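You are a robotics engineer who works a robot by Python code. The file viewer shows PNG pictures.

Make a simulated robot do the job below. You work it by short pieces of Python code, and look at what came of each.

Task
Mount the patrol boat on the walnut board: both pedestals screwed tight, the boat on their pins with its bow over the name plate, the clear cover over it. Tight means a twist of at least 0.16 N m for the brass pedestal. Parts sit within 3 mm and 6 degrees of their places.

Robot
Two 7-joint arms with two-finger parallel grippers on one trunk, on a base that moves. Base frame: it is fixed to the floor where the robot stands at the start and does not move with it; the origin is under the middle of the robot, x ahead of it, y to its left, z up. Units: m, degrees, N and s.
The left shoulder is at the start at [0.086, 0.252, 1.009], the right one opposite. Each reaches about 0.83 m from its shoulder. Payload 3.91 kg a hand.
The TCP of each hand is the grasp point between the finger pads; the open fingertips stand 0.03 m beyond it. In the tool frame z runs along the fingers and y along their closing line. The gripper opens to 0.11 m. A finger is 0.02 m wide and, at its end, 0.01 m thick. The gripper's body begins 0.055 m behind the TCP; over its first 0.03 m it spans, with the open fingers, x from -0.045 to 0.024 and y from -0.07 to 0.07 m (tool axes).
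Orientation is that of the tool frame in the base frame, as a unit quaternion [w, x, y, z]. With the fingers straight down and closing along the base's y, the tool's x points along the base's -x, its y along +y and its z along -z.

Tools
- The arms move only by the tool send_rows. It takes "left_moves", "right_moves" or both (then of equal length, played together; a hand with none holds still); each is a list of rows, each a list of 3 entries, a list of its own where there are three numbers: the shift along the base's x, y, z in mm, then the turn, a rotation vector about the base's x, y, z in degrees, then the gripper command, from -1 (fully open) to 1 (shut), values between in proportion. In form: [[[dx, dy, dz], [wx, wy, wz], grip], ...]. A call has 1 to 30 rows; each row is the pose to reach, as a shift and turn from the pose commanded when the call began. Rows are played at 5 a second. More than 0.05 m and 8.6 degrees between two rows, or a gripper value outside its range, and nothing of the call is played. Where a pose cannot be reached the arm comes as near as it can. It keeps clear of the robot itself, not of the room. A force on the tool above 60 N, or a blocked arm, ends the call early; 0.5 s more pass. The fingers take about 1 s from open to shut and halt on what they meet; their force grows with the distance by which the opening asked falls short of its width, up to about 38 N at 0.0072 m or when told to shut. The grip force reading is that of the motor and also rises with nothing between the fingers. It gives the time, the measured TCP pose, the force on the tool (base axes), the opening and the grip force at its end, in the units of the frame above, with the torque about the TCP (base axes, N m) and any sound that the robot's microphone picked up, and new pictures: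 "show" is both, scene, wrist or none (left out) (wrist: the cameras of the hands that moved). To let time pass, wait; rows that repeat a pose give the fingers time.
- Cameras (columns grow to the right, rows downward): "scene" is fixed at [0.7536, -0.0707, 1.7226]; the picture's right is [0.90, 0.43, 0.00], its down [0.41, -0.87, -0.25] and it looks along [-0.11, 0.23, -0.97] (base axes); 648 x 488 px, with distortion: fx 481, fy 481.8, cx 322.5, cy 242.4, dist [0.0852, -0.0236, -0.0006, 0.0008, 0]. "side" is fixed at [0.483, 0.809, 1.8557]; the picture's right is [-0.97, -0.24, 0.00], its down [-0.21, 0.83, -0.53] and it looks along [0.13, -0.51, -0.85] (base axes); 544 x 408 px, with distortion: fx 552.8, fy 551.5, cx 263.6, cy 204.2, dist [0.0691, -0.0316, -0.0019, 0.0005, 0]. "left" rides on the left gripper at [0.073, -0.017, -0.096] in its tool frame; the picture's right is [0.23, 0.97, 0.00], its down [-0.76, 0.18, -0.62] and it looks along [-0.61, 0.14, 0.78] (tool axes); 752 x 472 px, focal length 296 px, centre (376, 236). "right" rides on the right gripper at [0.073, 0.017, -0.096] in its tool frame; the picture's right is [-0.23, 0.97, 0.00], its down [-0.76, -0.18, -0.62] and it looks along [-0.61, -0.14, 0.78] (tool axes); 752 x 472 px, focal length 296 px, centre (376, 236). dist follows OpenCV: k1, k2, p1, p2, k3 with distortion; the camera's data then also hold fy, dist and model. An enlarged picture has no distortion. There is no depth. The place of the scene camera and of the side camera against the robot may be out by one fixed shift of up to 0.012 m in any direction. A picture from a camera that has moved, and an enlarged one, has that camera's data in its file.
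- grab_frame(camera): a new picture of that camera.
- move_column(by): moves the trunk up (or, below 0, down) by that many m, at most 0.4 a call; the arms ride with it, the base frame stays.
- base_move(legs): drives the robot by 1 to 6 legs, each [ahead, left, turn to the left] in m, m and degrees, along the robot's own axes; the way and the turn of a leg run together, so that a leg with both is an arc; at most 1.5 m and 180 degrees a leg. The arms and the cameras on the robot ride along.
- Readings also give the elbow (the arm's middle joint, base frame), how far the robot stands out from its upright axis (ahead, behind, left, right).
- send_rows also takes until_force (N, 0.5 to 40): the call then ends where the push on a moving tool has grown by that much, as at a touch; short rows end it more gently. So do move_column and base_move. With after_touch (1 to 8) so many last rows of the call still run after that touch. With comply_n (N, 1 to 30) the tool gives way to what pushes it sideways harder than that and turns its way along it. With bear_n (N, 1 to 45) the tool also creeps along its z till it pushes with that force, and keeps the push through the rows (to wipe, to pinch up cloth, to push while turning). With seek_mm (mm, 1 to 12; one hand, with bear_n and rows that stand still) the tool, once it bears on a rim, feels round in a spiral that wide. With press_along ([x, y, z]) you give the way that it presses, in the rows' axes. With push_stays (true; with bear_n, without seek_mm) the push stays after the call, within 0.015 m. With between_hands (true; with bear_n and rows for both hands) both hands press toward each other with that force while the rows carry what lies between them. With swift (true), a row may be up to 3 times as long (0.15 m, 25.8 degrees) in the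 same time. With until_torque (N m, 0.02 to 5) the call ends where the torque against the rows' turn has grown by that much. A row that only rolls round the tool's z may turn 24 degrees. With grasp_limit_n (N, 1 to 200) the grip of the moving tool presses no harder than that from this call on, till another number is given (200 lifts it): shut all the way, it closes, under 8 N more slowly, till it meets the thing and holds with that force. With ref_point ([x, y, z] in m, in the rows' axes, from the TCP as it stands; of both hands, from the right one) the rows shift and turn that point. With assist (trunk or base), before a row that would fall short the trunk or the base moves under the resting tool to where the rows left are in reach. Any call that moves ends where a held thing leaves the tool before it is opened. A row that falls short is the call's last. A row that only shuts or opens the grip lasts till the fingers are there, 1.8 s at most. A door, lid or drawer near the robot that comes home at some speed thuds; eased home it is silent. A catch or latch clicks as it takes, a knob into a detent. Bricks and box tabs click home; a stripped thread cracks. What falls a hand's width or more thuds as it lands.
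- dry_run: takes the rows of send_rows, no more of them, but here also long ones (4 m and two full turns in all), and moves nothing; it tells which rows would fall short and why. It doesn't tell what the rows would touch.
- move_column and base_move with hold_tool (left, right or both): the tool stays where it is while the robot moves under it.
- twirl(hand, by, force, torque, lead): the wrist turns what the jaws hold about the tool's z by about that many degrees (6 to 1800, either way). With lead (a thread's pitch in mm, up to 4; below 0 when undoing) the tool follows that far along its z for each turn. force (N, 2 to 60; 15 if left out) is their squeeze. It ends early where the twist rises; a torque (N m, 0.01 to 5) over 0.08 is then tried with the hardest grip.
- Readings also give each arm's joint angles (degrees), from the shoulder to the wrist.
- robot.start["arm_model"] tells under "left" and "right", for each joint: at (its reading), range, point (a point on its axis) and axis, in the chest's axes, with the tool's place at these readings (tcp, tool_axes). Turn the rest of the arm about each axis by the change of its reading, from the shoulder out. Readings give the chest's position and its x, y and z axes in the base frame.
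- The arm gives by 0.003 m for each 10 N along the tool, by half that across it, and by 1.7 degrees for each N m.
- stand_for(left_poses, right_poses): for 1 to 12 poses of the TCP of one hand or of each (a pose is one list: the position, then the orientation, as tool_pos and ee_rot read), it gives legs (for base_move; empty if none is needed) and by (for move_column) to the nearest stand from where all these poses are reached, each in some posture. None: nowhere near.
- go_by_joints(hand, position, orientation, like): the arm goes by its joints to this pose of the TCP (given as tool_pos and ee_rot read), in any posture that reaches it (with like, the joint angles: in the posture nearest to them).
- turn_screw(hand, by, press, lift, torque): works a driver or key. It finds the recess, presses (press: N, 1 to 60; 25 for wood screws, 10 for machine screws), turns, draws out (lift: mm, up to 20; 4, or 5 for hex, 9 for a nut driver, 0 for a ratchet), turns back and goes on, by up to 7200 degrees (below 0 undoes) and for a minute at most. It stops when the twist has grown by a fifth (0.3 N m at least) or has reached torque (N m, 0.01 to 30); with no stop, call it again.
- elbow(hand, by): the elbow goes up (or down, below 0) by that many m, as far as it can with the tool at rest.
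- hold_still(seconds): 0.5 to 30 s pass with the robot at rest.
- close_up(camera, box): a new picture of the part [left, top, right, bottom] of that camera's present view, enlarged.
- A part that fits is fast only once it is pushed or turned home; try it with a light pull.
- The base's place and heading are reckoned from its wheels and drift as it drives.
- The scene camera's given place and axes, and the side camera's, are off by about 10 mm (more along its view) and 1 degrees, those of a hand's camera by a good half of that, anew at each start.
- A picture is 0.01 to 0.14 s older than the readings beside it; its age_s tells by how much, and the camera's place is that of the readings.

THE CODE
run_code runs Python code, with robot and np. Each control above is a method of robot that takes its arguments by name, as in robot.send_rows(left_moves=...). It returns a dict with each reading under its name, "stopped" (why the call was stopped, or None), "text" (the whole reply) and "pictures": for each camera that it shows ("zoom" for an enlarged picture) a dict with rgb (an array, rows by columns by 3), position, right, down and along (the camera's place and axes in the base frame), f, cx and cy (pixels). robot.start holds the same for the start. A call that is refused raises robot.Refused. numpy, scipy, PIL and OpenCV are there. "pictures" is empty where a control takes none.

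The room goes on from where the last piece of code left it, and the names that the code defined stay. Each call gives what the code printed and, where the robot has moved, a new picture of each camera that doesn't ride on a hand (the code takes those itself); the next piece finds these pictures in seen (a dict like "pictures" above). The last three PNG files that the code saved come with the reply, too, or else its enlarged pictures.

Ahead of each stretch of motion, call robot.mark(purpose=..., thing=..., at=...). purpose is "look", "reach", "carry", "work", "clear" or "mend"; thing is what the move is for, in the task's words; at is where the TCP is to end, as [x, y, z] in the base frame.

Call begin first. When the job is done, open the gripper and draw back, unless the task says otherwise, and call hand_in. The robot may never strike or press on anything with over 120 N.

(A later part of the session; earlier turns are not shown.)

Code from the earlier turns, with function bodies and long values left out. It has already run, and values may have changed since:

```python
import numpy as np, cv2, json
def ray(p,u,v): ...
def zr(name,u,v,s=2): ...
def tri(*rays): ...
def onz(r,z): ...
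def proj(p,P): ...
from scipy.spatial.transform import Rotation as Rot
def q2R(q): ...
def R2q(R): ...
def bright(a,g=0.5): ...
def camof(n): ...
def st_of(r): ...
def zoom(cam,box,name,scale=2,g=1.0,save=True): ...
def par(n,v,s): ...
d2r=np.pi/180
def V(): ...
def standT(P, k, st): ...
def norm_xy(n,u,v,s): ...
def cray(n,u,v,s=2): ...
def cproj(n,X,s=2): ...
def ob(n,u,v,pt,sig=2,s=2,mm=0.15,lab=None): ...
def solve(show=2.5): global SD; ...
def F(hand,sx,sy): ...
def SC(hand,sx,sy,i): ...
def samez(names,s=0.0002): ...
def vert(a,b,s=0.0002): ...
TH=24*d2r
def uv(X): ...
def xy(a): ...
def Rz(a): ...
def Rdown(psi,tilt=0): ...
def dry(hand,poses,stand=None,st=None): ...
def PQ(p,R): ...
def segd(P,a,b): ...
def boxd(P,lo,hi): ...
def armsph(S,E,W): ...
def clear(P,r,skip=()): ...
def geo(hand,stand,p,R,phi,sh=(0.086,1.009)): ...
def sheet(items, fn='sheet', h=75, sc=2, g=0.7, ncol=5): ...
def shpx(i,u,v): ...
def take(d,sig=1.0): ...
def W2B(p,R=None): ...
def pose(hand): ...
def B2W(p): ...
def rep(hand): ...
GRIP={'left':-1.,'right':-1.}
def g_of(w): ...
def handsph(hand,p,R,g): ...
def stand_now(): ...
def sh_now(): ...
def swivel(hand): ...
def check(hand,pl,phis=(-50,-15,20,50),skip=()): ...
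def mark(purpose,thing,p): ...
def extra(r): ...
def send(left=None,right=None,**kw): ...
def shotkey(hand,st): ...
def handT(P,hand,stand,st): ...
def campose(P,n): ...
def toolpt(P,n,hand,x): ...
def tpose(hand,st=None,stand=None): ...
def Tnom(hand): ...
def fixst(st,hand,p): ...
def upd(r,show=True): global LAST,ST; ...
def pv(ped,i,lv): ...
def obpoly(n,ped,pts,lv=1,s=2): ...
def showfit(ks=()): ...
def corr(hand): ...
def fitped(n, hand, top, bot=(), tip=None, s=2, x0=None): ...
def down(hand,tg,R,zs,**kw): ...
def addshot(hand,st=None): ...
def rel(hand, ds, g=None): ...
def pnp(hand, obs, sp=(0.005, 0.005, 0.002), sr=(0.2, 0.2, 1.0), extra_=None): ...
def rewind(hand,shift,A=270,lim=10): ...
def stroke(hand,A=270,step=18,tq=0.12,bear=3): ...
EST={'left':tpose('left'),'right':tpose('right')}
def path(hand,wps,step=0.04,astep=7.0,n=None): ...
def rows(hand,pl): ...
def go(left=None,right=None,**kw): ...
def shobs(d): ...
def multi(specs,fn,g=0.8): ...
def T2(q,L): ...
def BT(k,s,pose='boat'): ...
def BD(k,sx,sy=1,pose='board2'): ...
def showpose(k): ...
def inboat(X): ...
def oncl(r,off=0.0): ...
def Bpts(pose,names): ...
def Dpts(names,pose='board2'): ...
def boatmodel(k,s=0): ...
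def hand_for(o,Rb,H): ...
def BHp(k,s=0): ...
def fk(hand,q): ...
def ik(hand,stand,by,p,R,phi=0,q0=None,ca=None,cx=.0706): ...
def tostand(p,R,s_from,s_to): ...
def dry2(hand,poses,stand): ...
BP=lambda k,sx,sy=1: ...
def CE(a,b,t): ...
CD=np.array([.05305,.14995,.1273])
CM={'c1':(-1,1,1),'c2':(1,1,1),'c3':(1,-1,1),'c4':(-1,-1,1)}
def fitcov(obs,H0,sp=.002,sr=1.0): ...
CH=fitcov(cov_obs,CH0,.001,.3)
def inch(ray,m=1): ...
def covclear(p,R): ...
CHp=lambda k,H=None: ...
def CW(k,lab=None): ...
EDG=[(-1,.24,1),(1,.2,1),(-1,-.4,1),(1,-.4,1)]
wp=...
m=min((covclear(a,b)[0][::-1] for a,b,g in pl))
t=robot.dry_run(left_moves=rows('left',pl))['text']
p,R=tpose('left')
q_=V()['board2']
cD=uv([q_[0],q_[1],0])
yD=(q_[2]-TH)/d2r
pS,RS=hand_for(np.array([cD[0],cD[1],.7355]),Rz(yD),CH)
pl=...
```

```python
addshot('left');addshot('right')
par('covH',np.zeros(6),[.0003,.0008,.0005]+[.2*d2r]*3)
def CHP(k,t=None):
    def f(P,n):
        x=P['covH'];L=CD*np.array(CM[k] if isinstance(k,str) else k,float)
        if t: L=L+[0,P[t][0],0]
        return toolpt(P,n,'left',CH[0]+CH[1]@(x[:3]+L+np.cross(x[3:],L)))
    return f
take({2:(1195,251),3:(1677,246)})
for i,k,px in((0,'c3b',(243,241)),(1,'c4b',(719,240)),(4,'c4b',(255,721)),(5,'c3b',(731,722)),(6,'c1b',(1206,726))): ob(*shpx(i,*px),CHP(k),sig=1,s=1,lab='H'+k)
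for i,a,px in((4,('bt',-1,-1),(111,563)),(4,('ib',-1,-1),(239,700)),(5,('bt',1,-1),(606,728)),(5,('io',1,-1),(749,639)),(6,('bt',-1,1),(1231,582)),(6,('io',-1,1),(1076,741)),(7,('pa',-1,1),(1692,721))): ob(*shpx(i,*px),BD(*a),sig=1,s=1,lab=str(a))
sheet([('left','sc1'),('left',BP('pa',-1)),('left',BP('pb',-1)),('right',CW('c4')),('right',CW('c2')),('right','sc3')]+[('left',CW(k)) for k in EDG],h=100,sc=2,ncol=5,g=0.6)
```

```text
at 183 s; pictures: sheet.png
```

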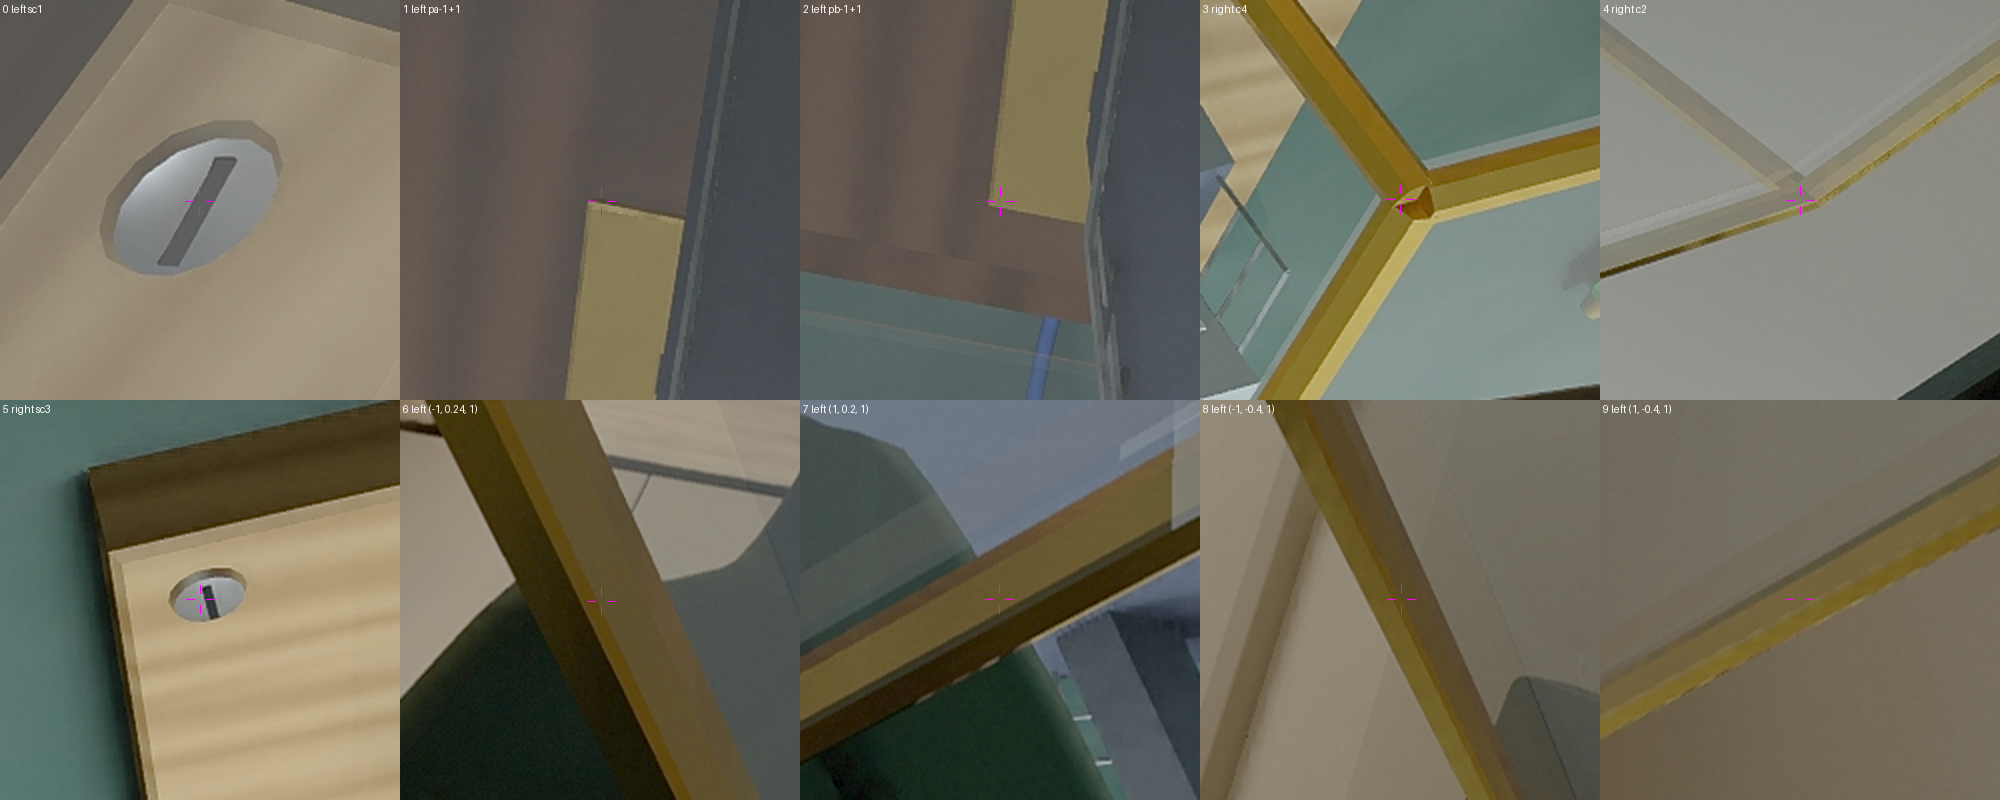

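```python
take({0:(197,211),5:(210,602)})
ob(*shpx(1,590,205),BD('pa',-1),sig=1,s=1,lab='pa');ob(*shpx(2,991,206),BD('pb',-1),sig=1,s=1,lab='pb')
ob(*shpx(3,1415,199),CHP('c4'),sig=1.5,s=1,lab='Hc4');ob(*shpx(4,1806,193),CHP('c2'),sig=2,s=1,lab='Hc2')
for i,px in enumerate(((601,600),(1000,603),(1402,600),(1800,601))):
    par('tcg%d'%i,0,1.0);ob(*shpx(6+i,*px),CHP(EDG[i],'tcg%d'%i),sig=1.5,s=1,lab='Hedge',mm=.1)
solve(2.5)
x=V()['covH'];print(x[:3],x[3:]/d2r,SD['covH'])
CH2=(CH[0]+CH[1]@x[:3],CH[1]@cv2.Rodrigues(x[3:].copy())[0])
def covstate():
    global cD,yD
    q_=V()['board2'];cD=uv([q_[0],q_[1],0]);yD=(q_[2]-TH)/d2r
    p,R=tpose('left');o=p+R@CH2[0];Q=R@CH2[1]
    print('cover - seat (mm)',(o-[cD[0],cD[1],V()['Dib'][2]])*1000,'turn',Rot.from_matrix(Q@Rz(yD).T).as_rotvec()/d2r,'board',cD,yD)
covstate();print(tpose('left')[0],EST['left'][0],V()['Dib'],V()['Dio'],V()['Dit'])
```

```text
rms 0.3990192890105943 cost 106.56202551237965
[0.0001 0.0004 0.0001] [-0.0346 -0.0181 -0.0193] [0.0001 0.0003 0.0002 0.0013 0.0016 0.0012]
cover - seat (mm) [-1.2095 -0.9642 10.8511] turn [ 0.085  -0.0261 -0.0069] board [ 0.5921 -0.1669  0.    ] -0.5400446637855314
[ 0.5909 -0.1664  0.8614] [ 0.5922 -0.1647  0.8612] [0.0494 0.1466 0.7355] [0.0494 0.1466 0.7392] [0.0481 0.1452 0.7406]
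at 183 s; pictures: none, as the robot has not moved
```

```python
EST['left']=tpose('left')
pS,RS=hand_for(np.array([cD[0],cD[1],.7355]),Rz(yD),CH2)
mark('carry','clear cover',pS)
r=down('left',pS,RS,[.0098,.0082,.0066,.005,.0035,.002,.0005,-.001,-.002],until_force=5)
zoom('right',None,'cv_r9',g=.7)
def covsheet(): sheet([('right',CW('c4b')),('right',CW('c3b')),('right',CW('c1b')),('right',CW('c4')),('left',CW('c4b')),('left','sc1'),('left','k_r'),('left','sc3')],h=120,sc=2,ncol=4,g=0.6)
covsheet()
```

```text
>> left joints allow a turn about the tool's z of: [220.0, -130.0]
>> stopped in row 9 (left hand): the force on the tool changed by as much as was asked; the commanded pose now lies on the row's line, as far along as the tool got
STOPPED stopped in row 9 (left hand): the force on the tool changed by as much as was asked; the commanded pose now lies on the row's line, as far along as the tool got
left tcp [ 0.5924 -0.1659  0.8498] psi 89.68 z [-0.0014 -0.3478 -0.9376] F [ 0.0407  0.0914 -3.    ] T [-0.0782 -0.0527 -0.04  ] open 0.1058 23.1 
   q [123.5, 21.9, -84.5, 133.4, 77.1, -80.7, 47.4] elbow [0.7972 0.1323 1.0021] chest [ 0.3437 -0.0374  1.0207] t 185.5
at 186 s; pictures: scene, side, cv_r9.png, sheet.png
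```

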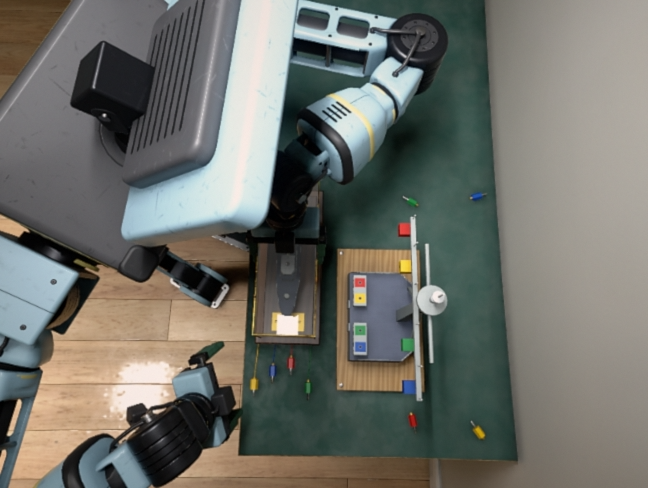

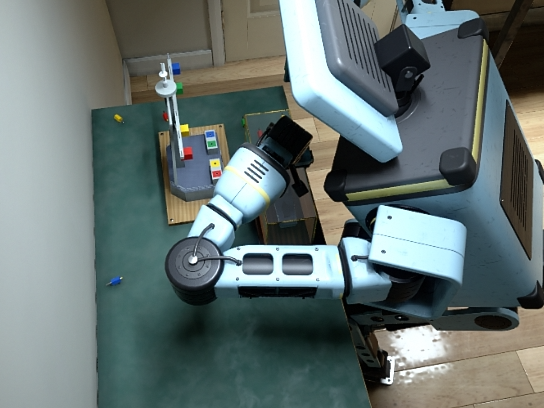

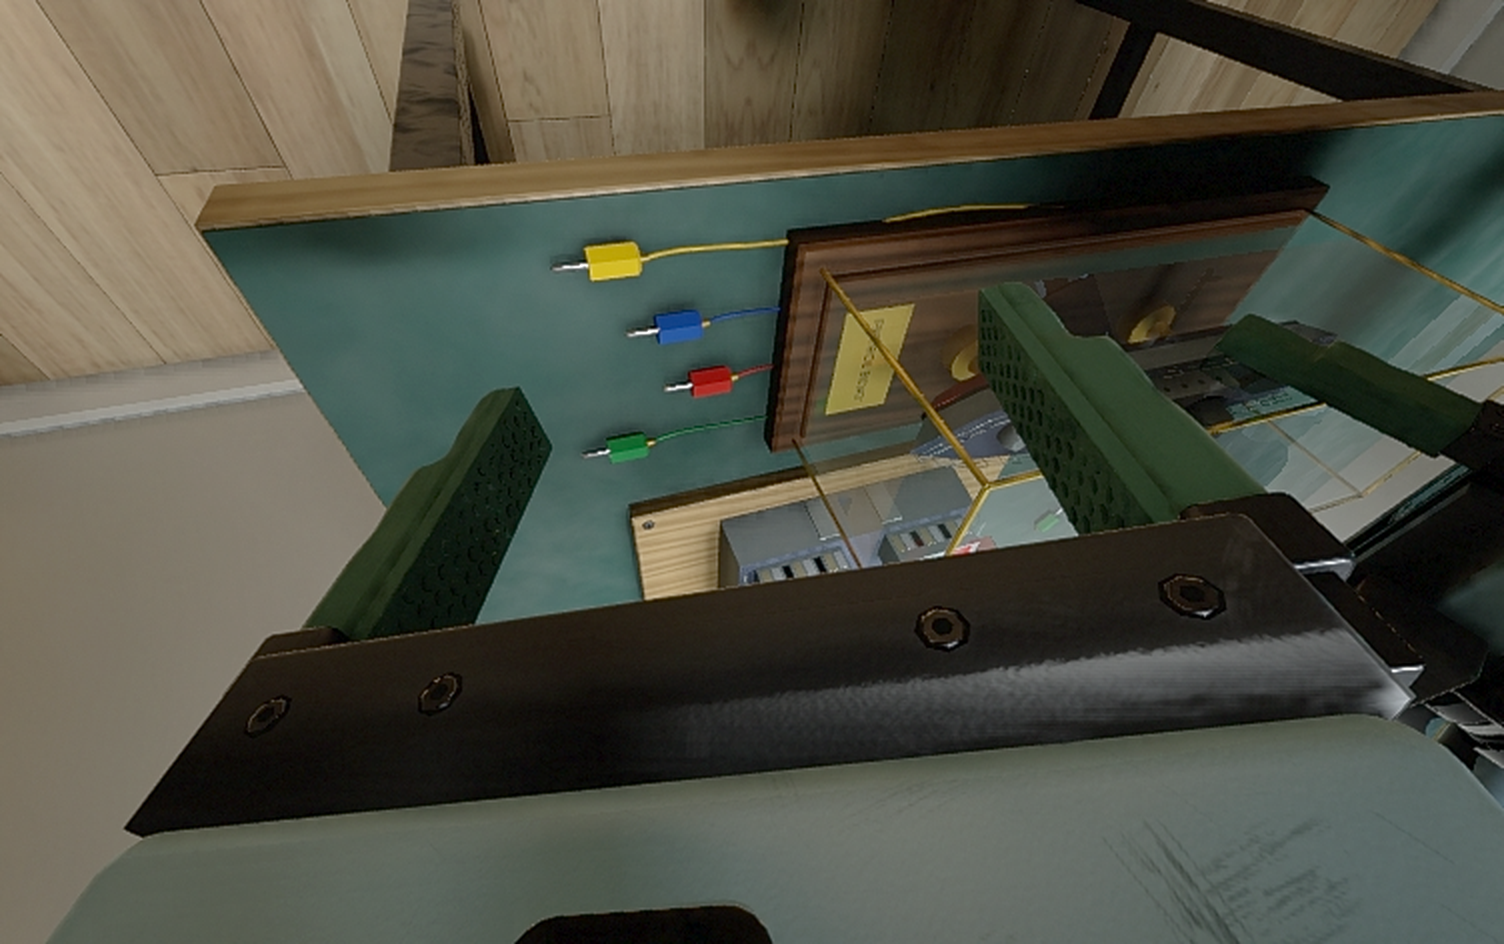

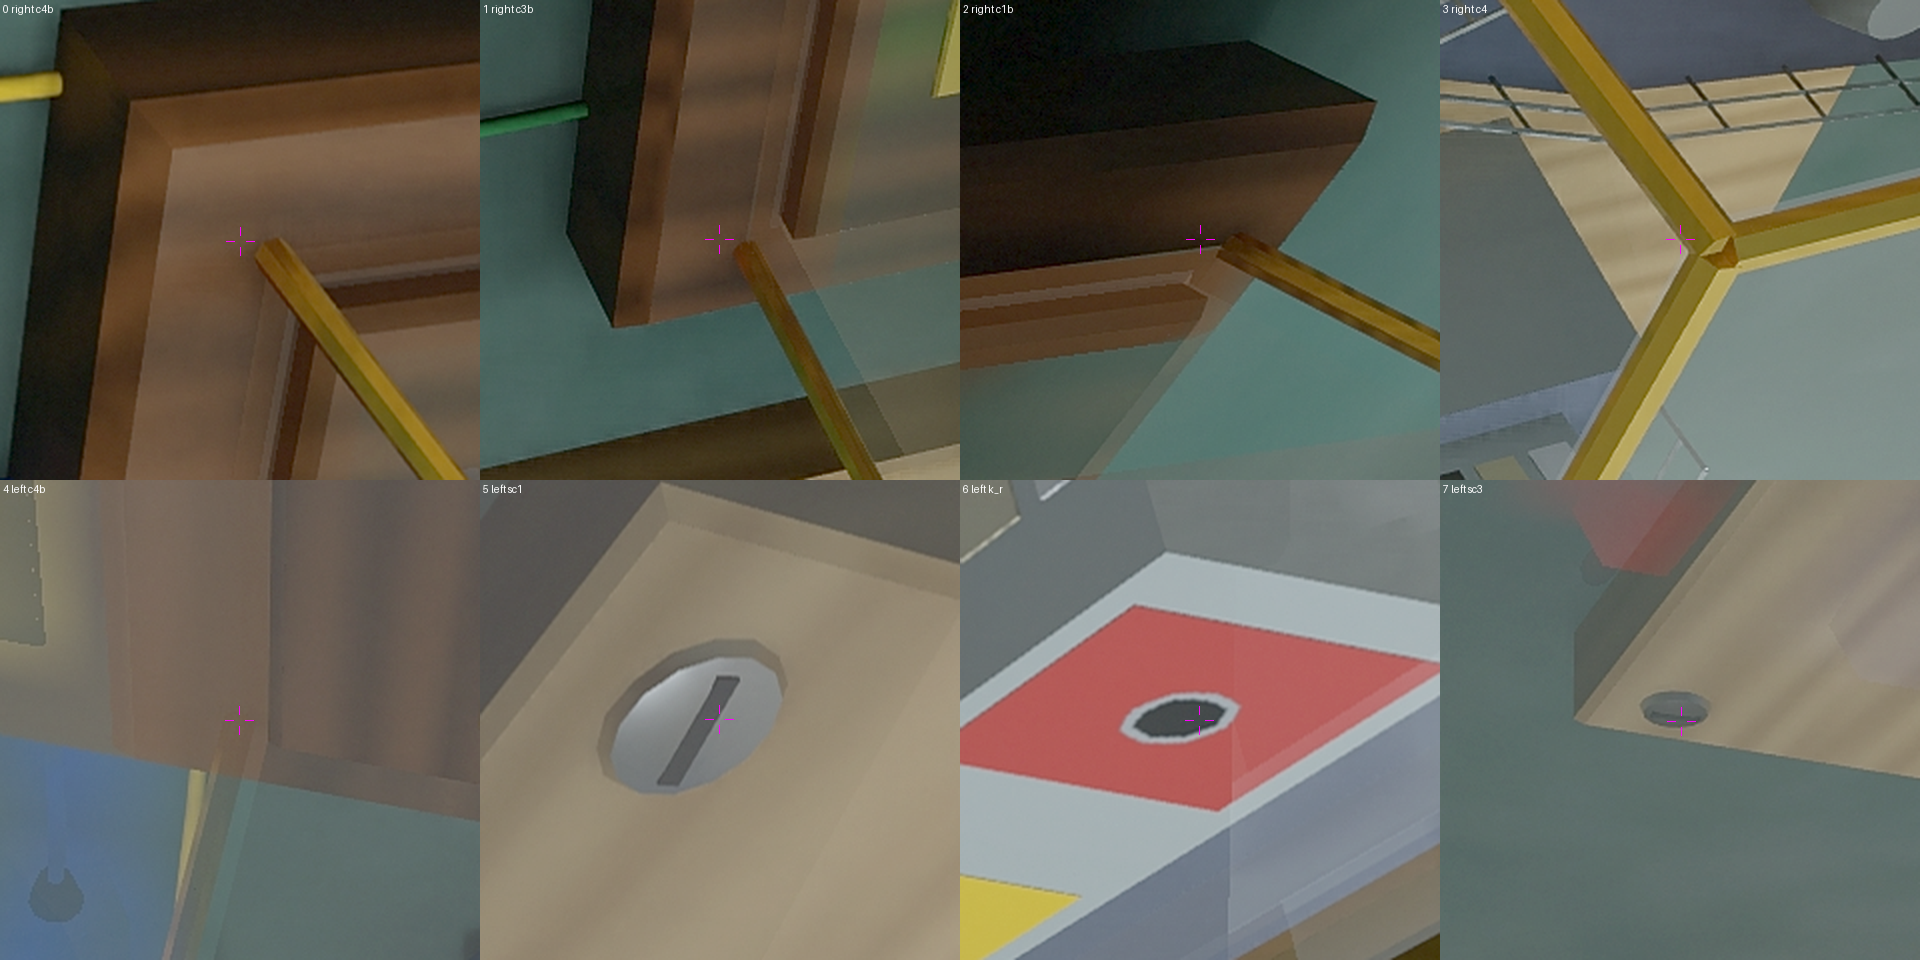

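```python
addshot('left');addshot('right')
take({5:(698,731),6:(1180,718),7:(1674,716)})
for i,k,px in((0,'c4b',(268,250)),(1,'c3b',(744,248)),(2,'c1b',(1227,245)),(3,'c4',(1718,249))): ob(*shpx(i,*px),CHP(k),sig=1,s=1,lab='H'+k)
for i,a,px in((0,('bt',-1,-1),(172,149)),(0,('it',-1,-1),(343,338)),(1,('bt',1,-1),(650,323)),(1,('io',1,-1),(794,237)),(2,('bt',-1,1),(1363,140)),(2,('io',-1,1),(1208,299))): ob(*shpx(i,*px),BD(*a),sig=1,s=1,lab=str(a))
solve(2.5)
x=V()['covH'];CH2=(CH[0]+CH[1]@x[:3],CH[1]@cv2.Rodrigues(x[3:].copy())[0]);covstate()
EST['left']=tpose('left');p,R=EST['left']
GR0=GRIP['left'];GRIP['left']=-1
end=np.array([.66,-.03,.975])
pl=path('left',[(p+[0,0,.055],R,-1),(p+[.01,.03,.10],R,-1),(end,R,-1)],step=.025)
GRIP['left']=GR0
check('left',pl,phis=(-15,))
```

```text
rms 0.396770306639236 cost 108.8307810326124
cover - seat (mm) [ 0.4162  0.2309 -0.0138] turn [-0.0097  0.0073 -0.0187] board [ 0.5921 -0.167   0.    ] -0.5336898920511535
[ 0.5926 -0.165   0.8588] (0.034, 'boat') [(0.104, 'boxes')]
[ 0.5926 -0.165   0.875 ] (0.034, 'boat') [(0.106, 'boxes')]
[ 0.5926 -0.165   0.8976] (0.04, 'boat') [(0.111, 'yard')]
[ 0.5936 -0.1616  0.9194] (0.052, 'boat') [(0.118, 'yard')]
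[ 0.5982 -0.1472  0.9406] (0.067, 'boat') [(0.132, 'yard')]
[ 0.6041 -0.131   0.9526] (0.078, 'boat') [(0.146, 'yard')]
[ 0.6115 -0.1145  0.9599] (0.089, 'boat') [(0.158, 'yard')]
[ 0.6209 -0.0962  0.9661] (0.092, 'boxes') [(0.167, 'wall')]
[ 0.6322 -0.0761  0.9709] (0.093, 'boxes') [(0.168, 'wall')]
[ 0.6453 -0.054   0.9739] (0.099, 'boxes') [(0.174, 'wall')]
[ 0.6549 -0.0382  0.9749] (0.106, 'yard') [(0.18, 'wall')]
[ 0.66  -0.03   0.975] (0.109, 'yard') [(0.184, 'wall')]
every row is in reach
at 186 s; pictures: scene, side
```

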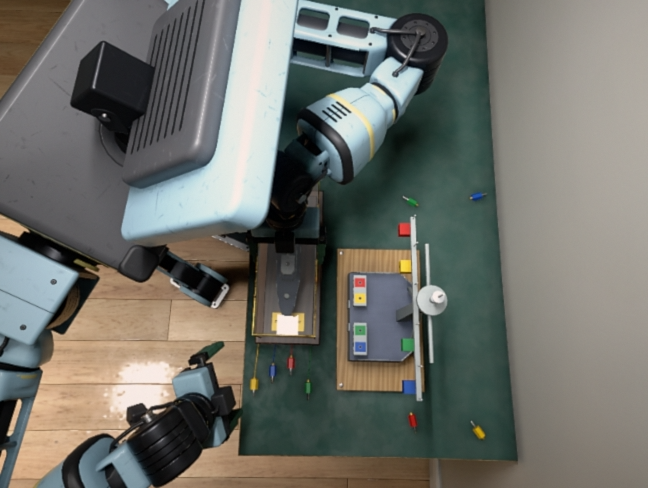

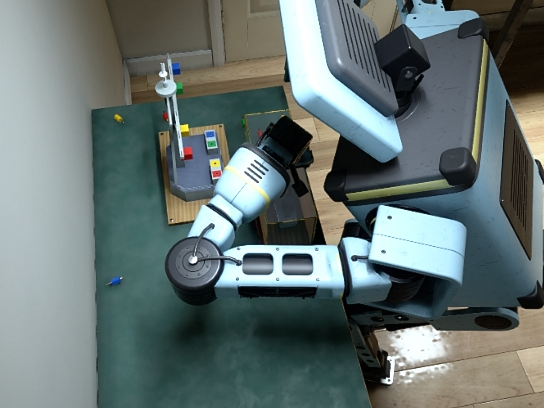

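```python
end=np.array([.67,-.02,.995])
mark('clear','clear cover',end)
p,R=EST['left']
r=send(left=rel('left',[(0,0,0)],-1.0))
if r['left_opening']>.1085:
    r=down('left',p,R,[.005*i for i in range(1,11)],until_force=3)
    if not r['stopped']:
        pl=path('left',[(p+[.008,.025,.10],R,-1),(end,R,-1)],step=.03)
        r=go(left=pl)
zoom('left',None,'cv_l10',g=.7);zoom('right',None,'cv_r10',g=.7);zoom('scene',[190,165,390,365],'cv_scene10',g=.7)
```

```text
>> left_mean force: [-0.14, -0.13, -1.17]
>> right_mean force: [0.29, 0.24, -0.2]
>> left joints allow a turn about the tool's z of: [220.0, -130.0]
left tcp [ 0.5925 -0.166   0.8499] psi 89.69 z [-0.0014 -0.3483 -0.9374] F [-0.3147  0.0307  0.4   ] T [0.0173 0.0142 0.01  ] open 0.1102 0.1 
   q [123.4, 21.9, -84.5, 133.4, 77.1, -80.7, 47.4] elbow [0.7972 0.1324 1.0021] chest [ 0.3436 -0.0373  1.0207] t 186.1
>> left joints allow a turn about the tool's z of: [220.0, -120.0]
left tcp [ 0.5931 -0.1655  0.8985] psi 89.67 z [-0.0015 -0.3485 -0.9373] F [ 0.3654 -0.1627 -0.2   ] T [-0.0243  0.0437  0.    ] open 0.1102 0.0 
   q [128.1, 21.5, -78.2, 132.0, 85.7, -83.6, 46.6] elbow [0.7951 0.1325 1.0325] chest [ 0.3436 -0.0373  1.0207] t 188.5
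>> left joints allow a turn about the tool's z of: [200.0, -150.0]
left tcp [ 0.6682 -0.0196  0.994 ] psi 89.58 z [-0.0005 -0.3508 -0.9364] F [ 0.3254  0.7308 -0.9   ] T [-0.0396 -0.0152  0.    ] open 0.1102 0.1 
   q [130.7, 52.3, -58.0, 136.6, 111.3, -92.8, 24.5] elbow [0.7747 0.3088 1.0474] chest [ 0.3436 -0.0373  1.0208] t 190.8
at 191 s; pictures: scene, side, cv_l10.png, cv_r10.png, cv_scene10.png
```

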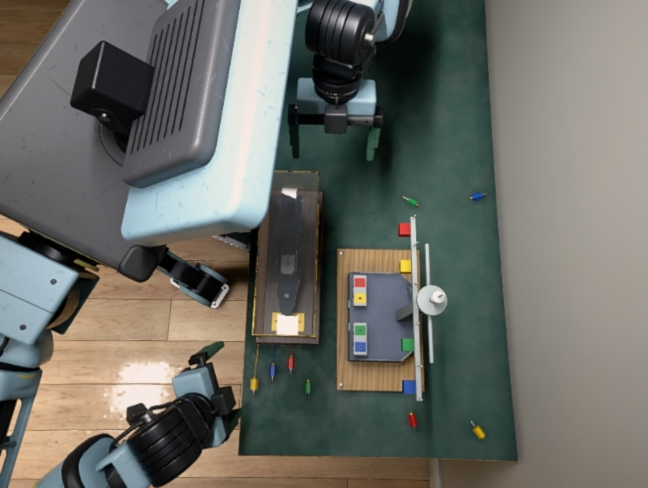

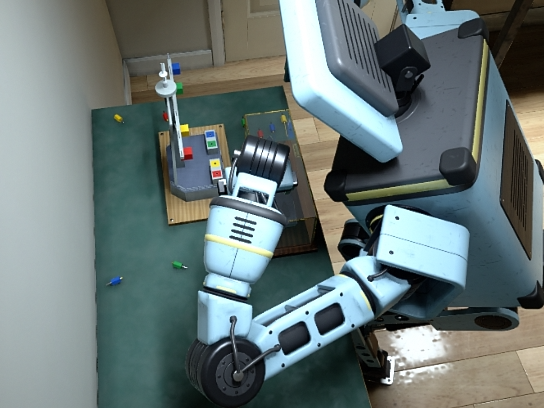

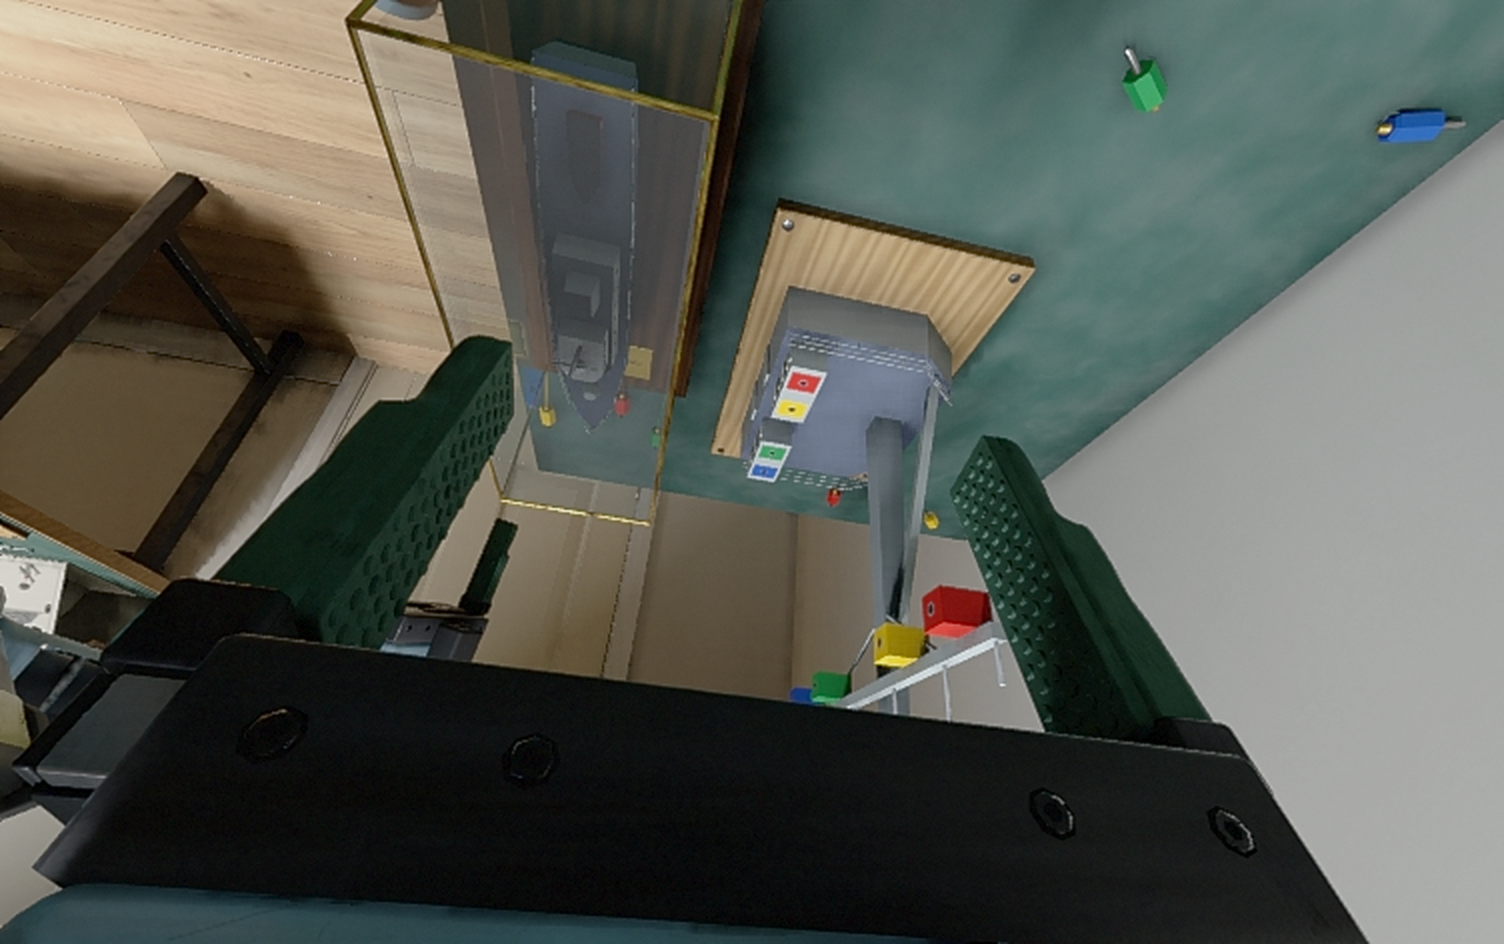

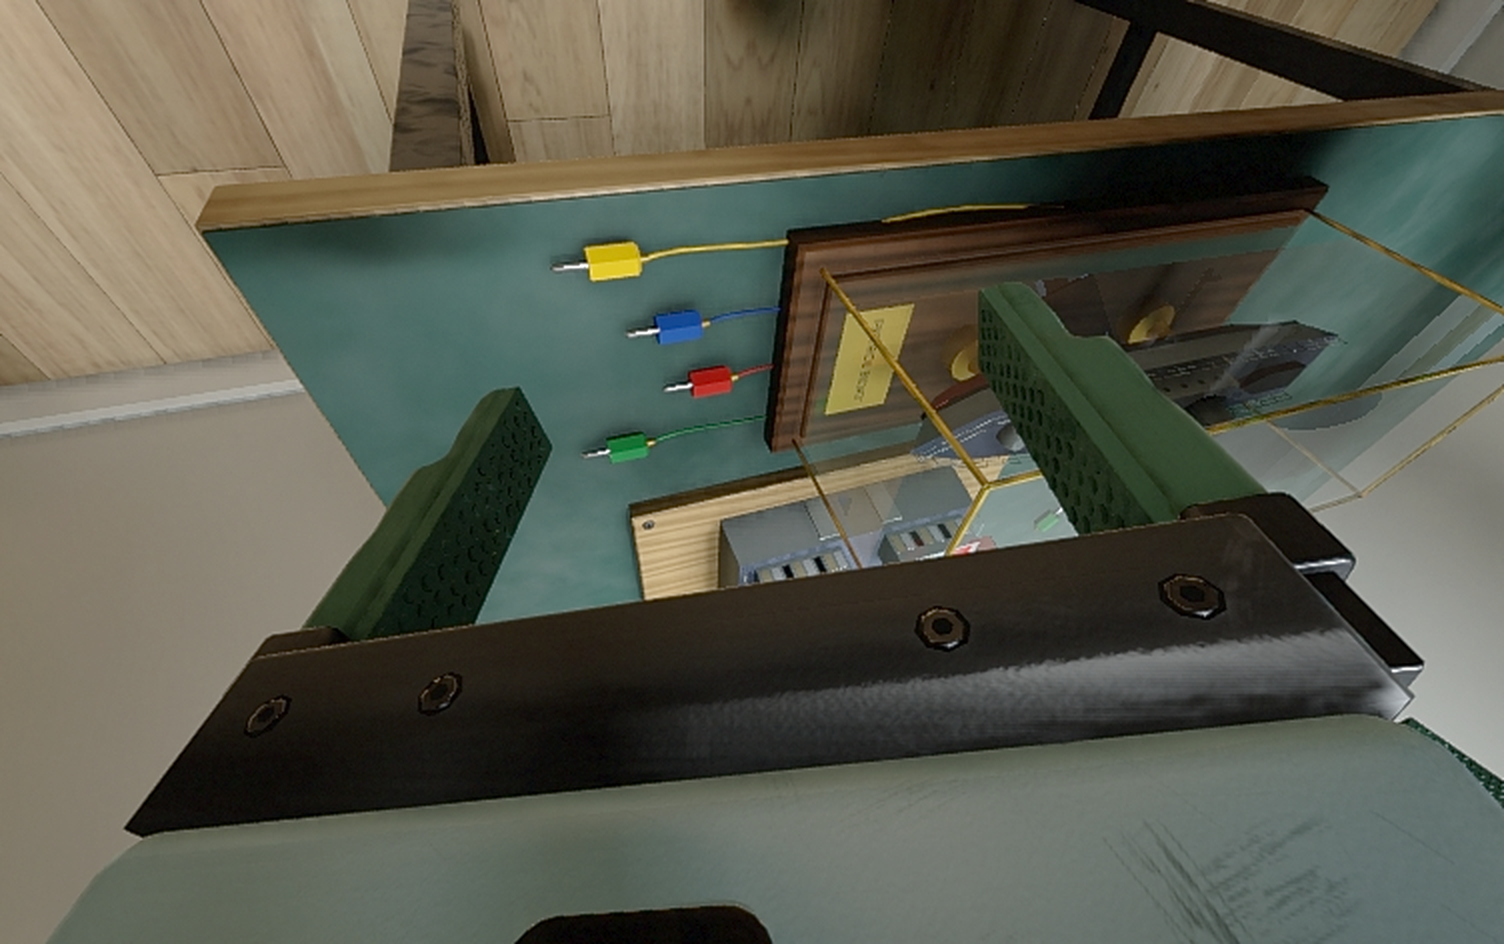

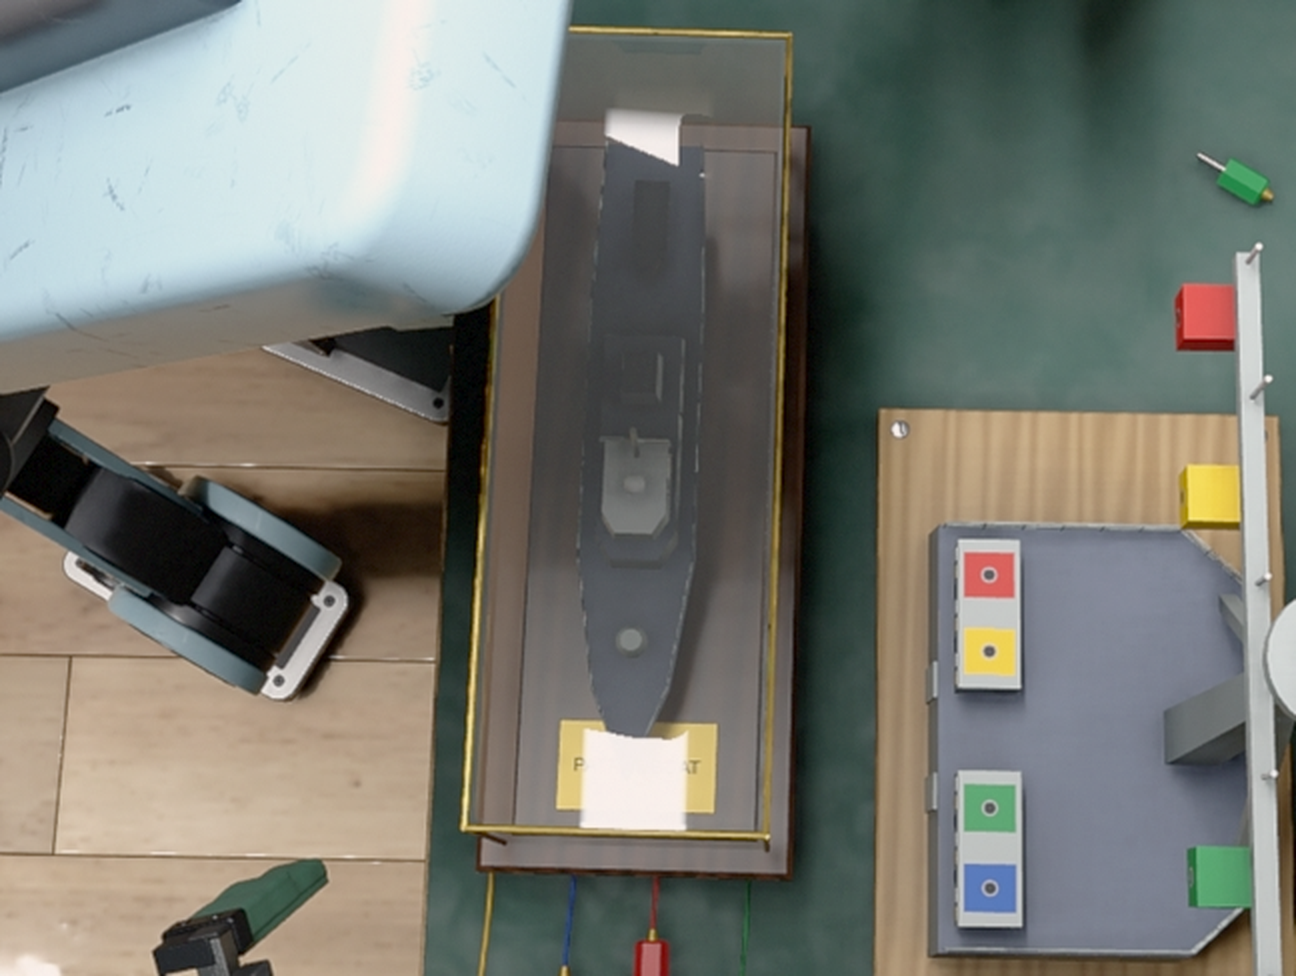

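```python
Qd=Rz(yD)
for h in('left','right'):
    P_,r_=handsph(h,*tpose(h),-1);print(h,(boxd((P_-[cD[0],cD[1],0])@Qd,(-.053,-.15,.7355),(.053,.15,.863))-r_).min())
bw=lambda k,s=0:(k,xy(np.array([cD[0],cD[1],.7745])+Qd@(boatmodel(k,s)+[0,-.0016,0])))
sheet([('left',bw('gun')),('left',bw('mast')),('left',bw('st',1)),('left',bw('ha',1)),('left','sc1'),('left','k_r'),('left','sc3'),('left',BP('pa',1))],h=80,sc=3,ncol=4,g=.6)
```

```text
left 0.10120200669412828
right 0.05130094488362137
at 191 s; pictures: sheet.png
```

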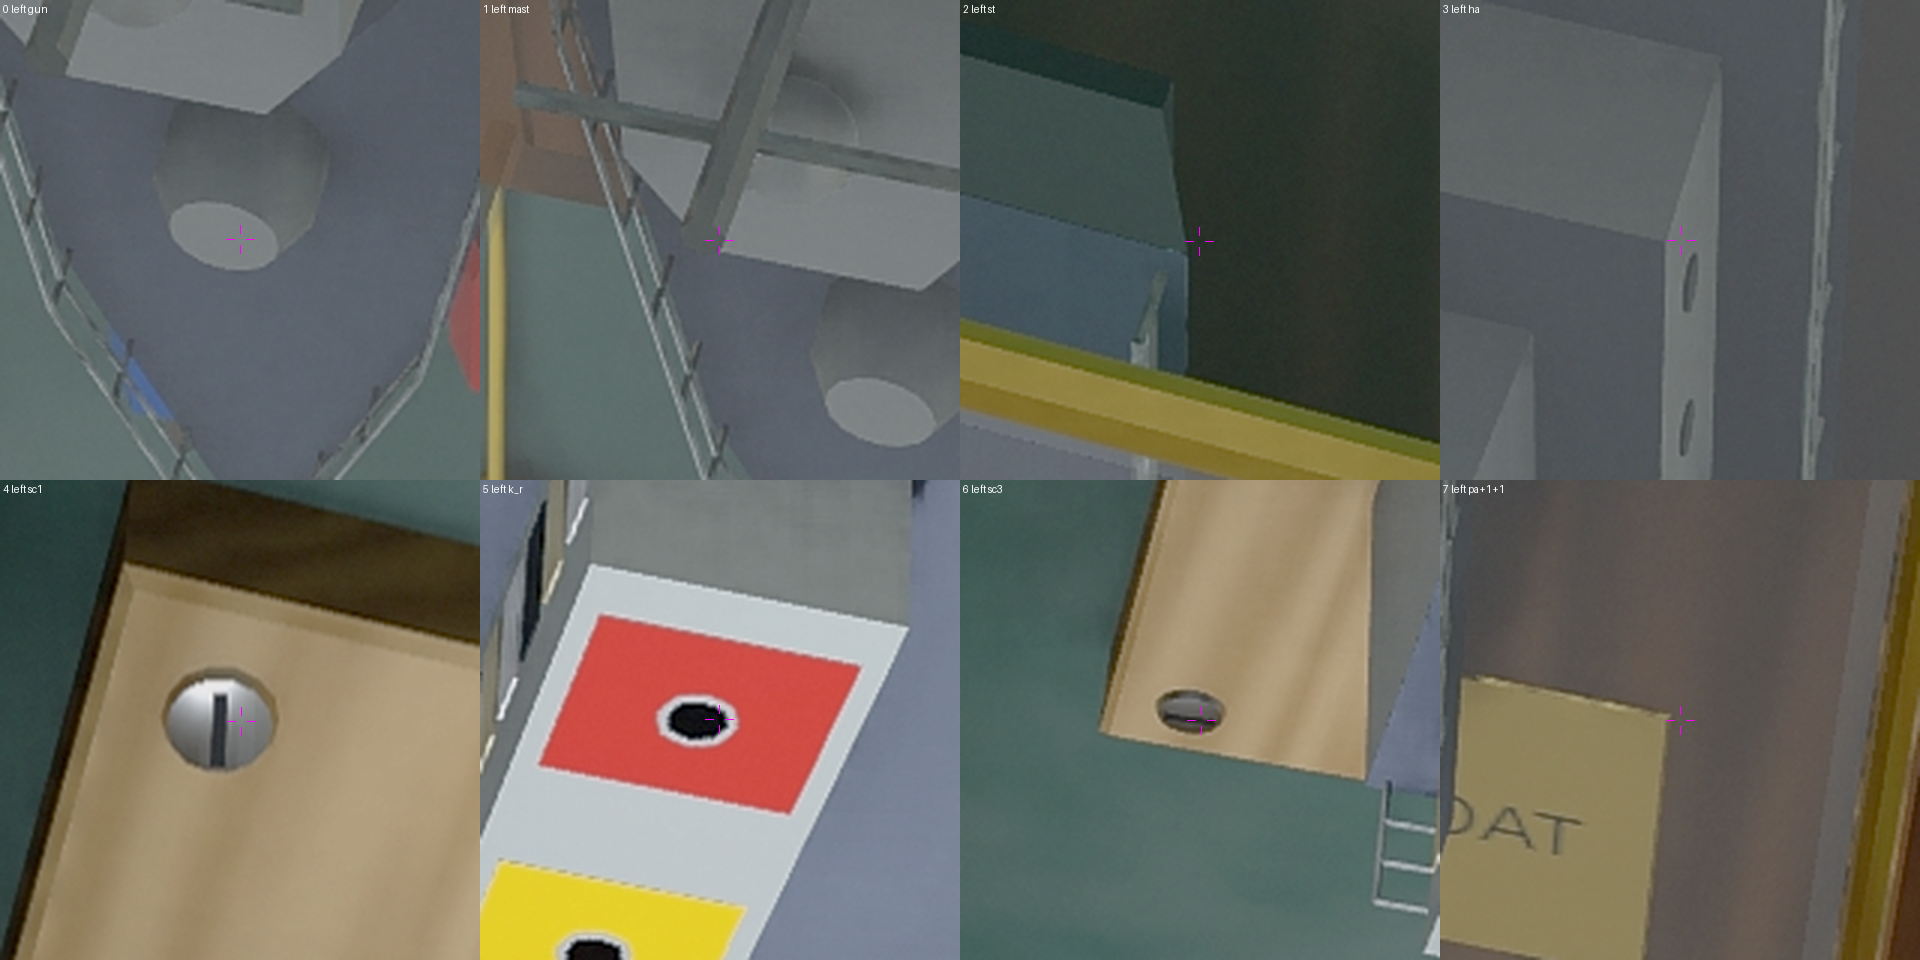

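Request:
hand_in()

```text
Handed in.
```

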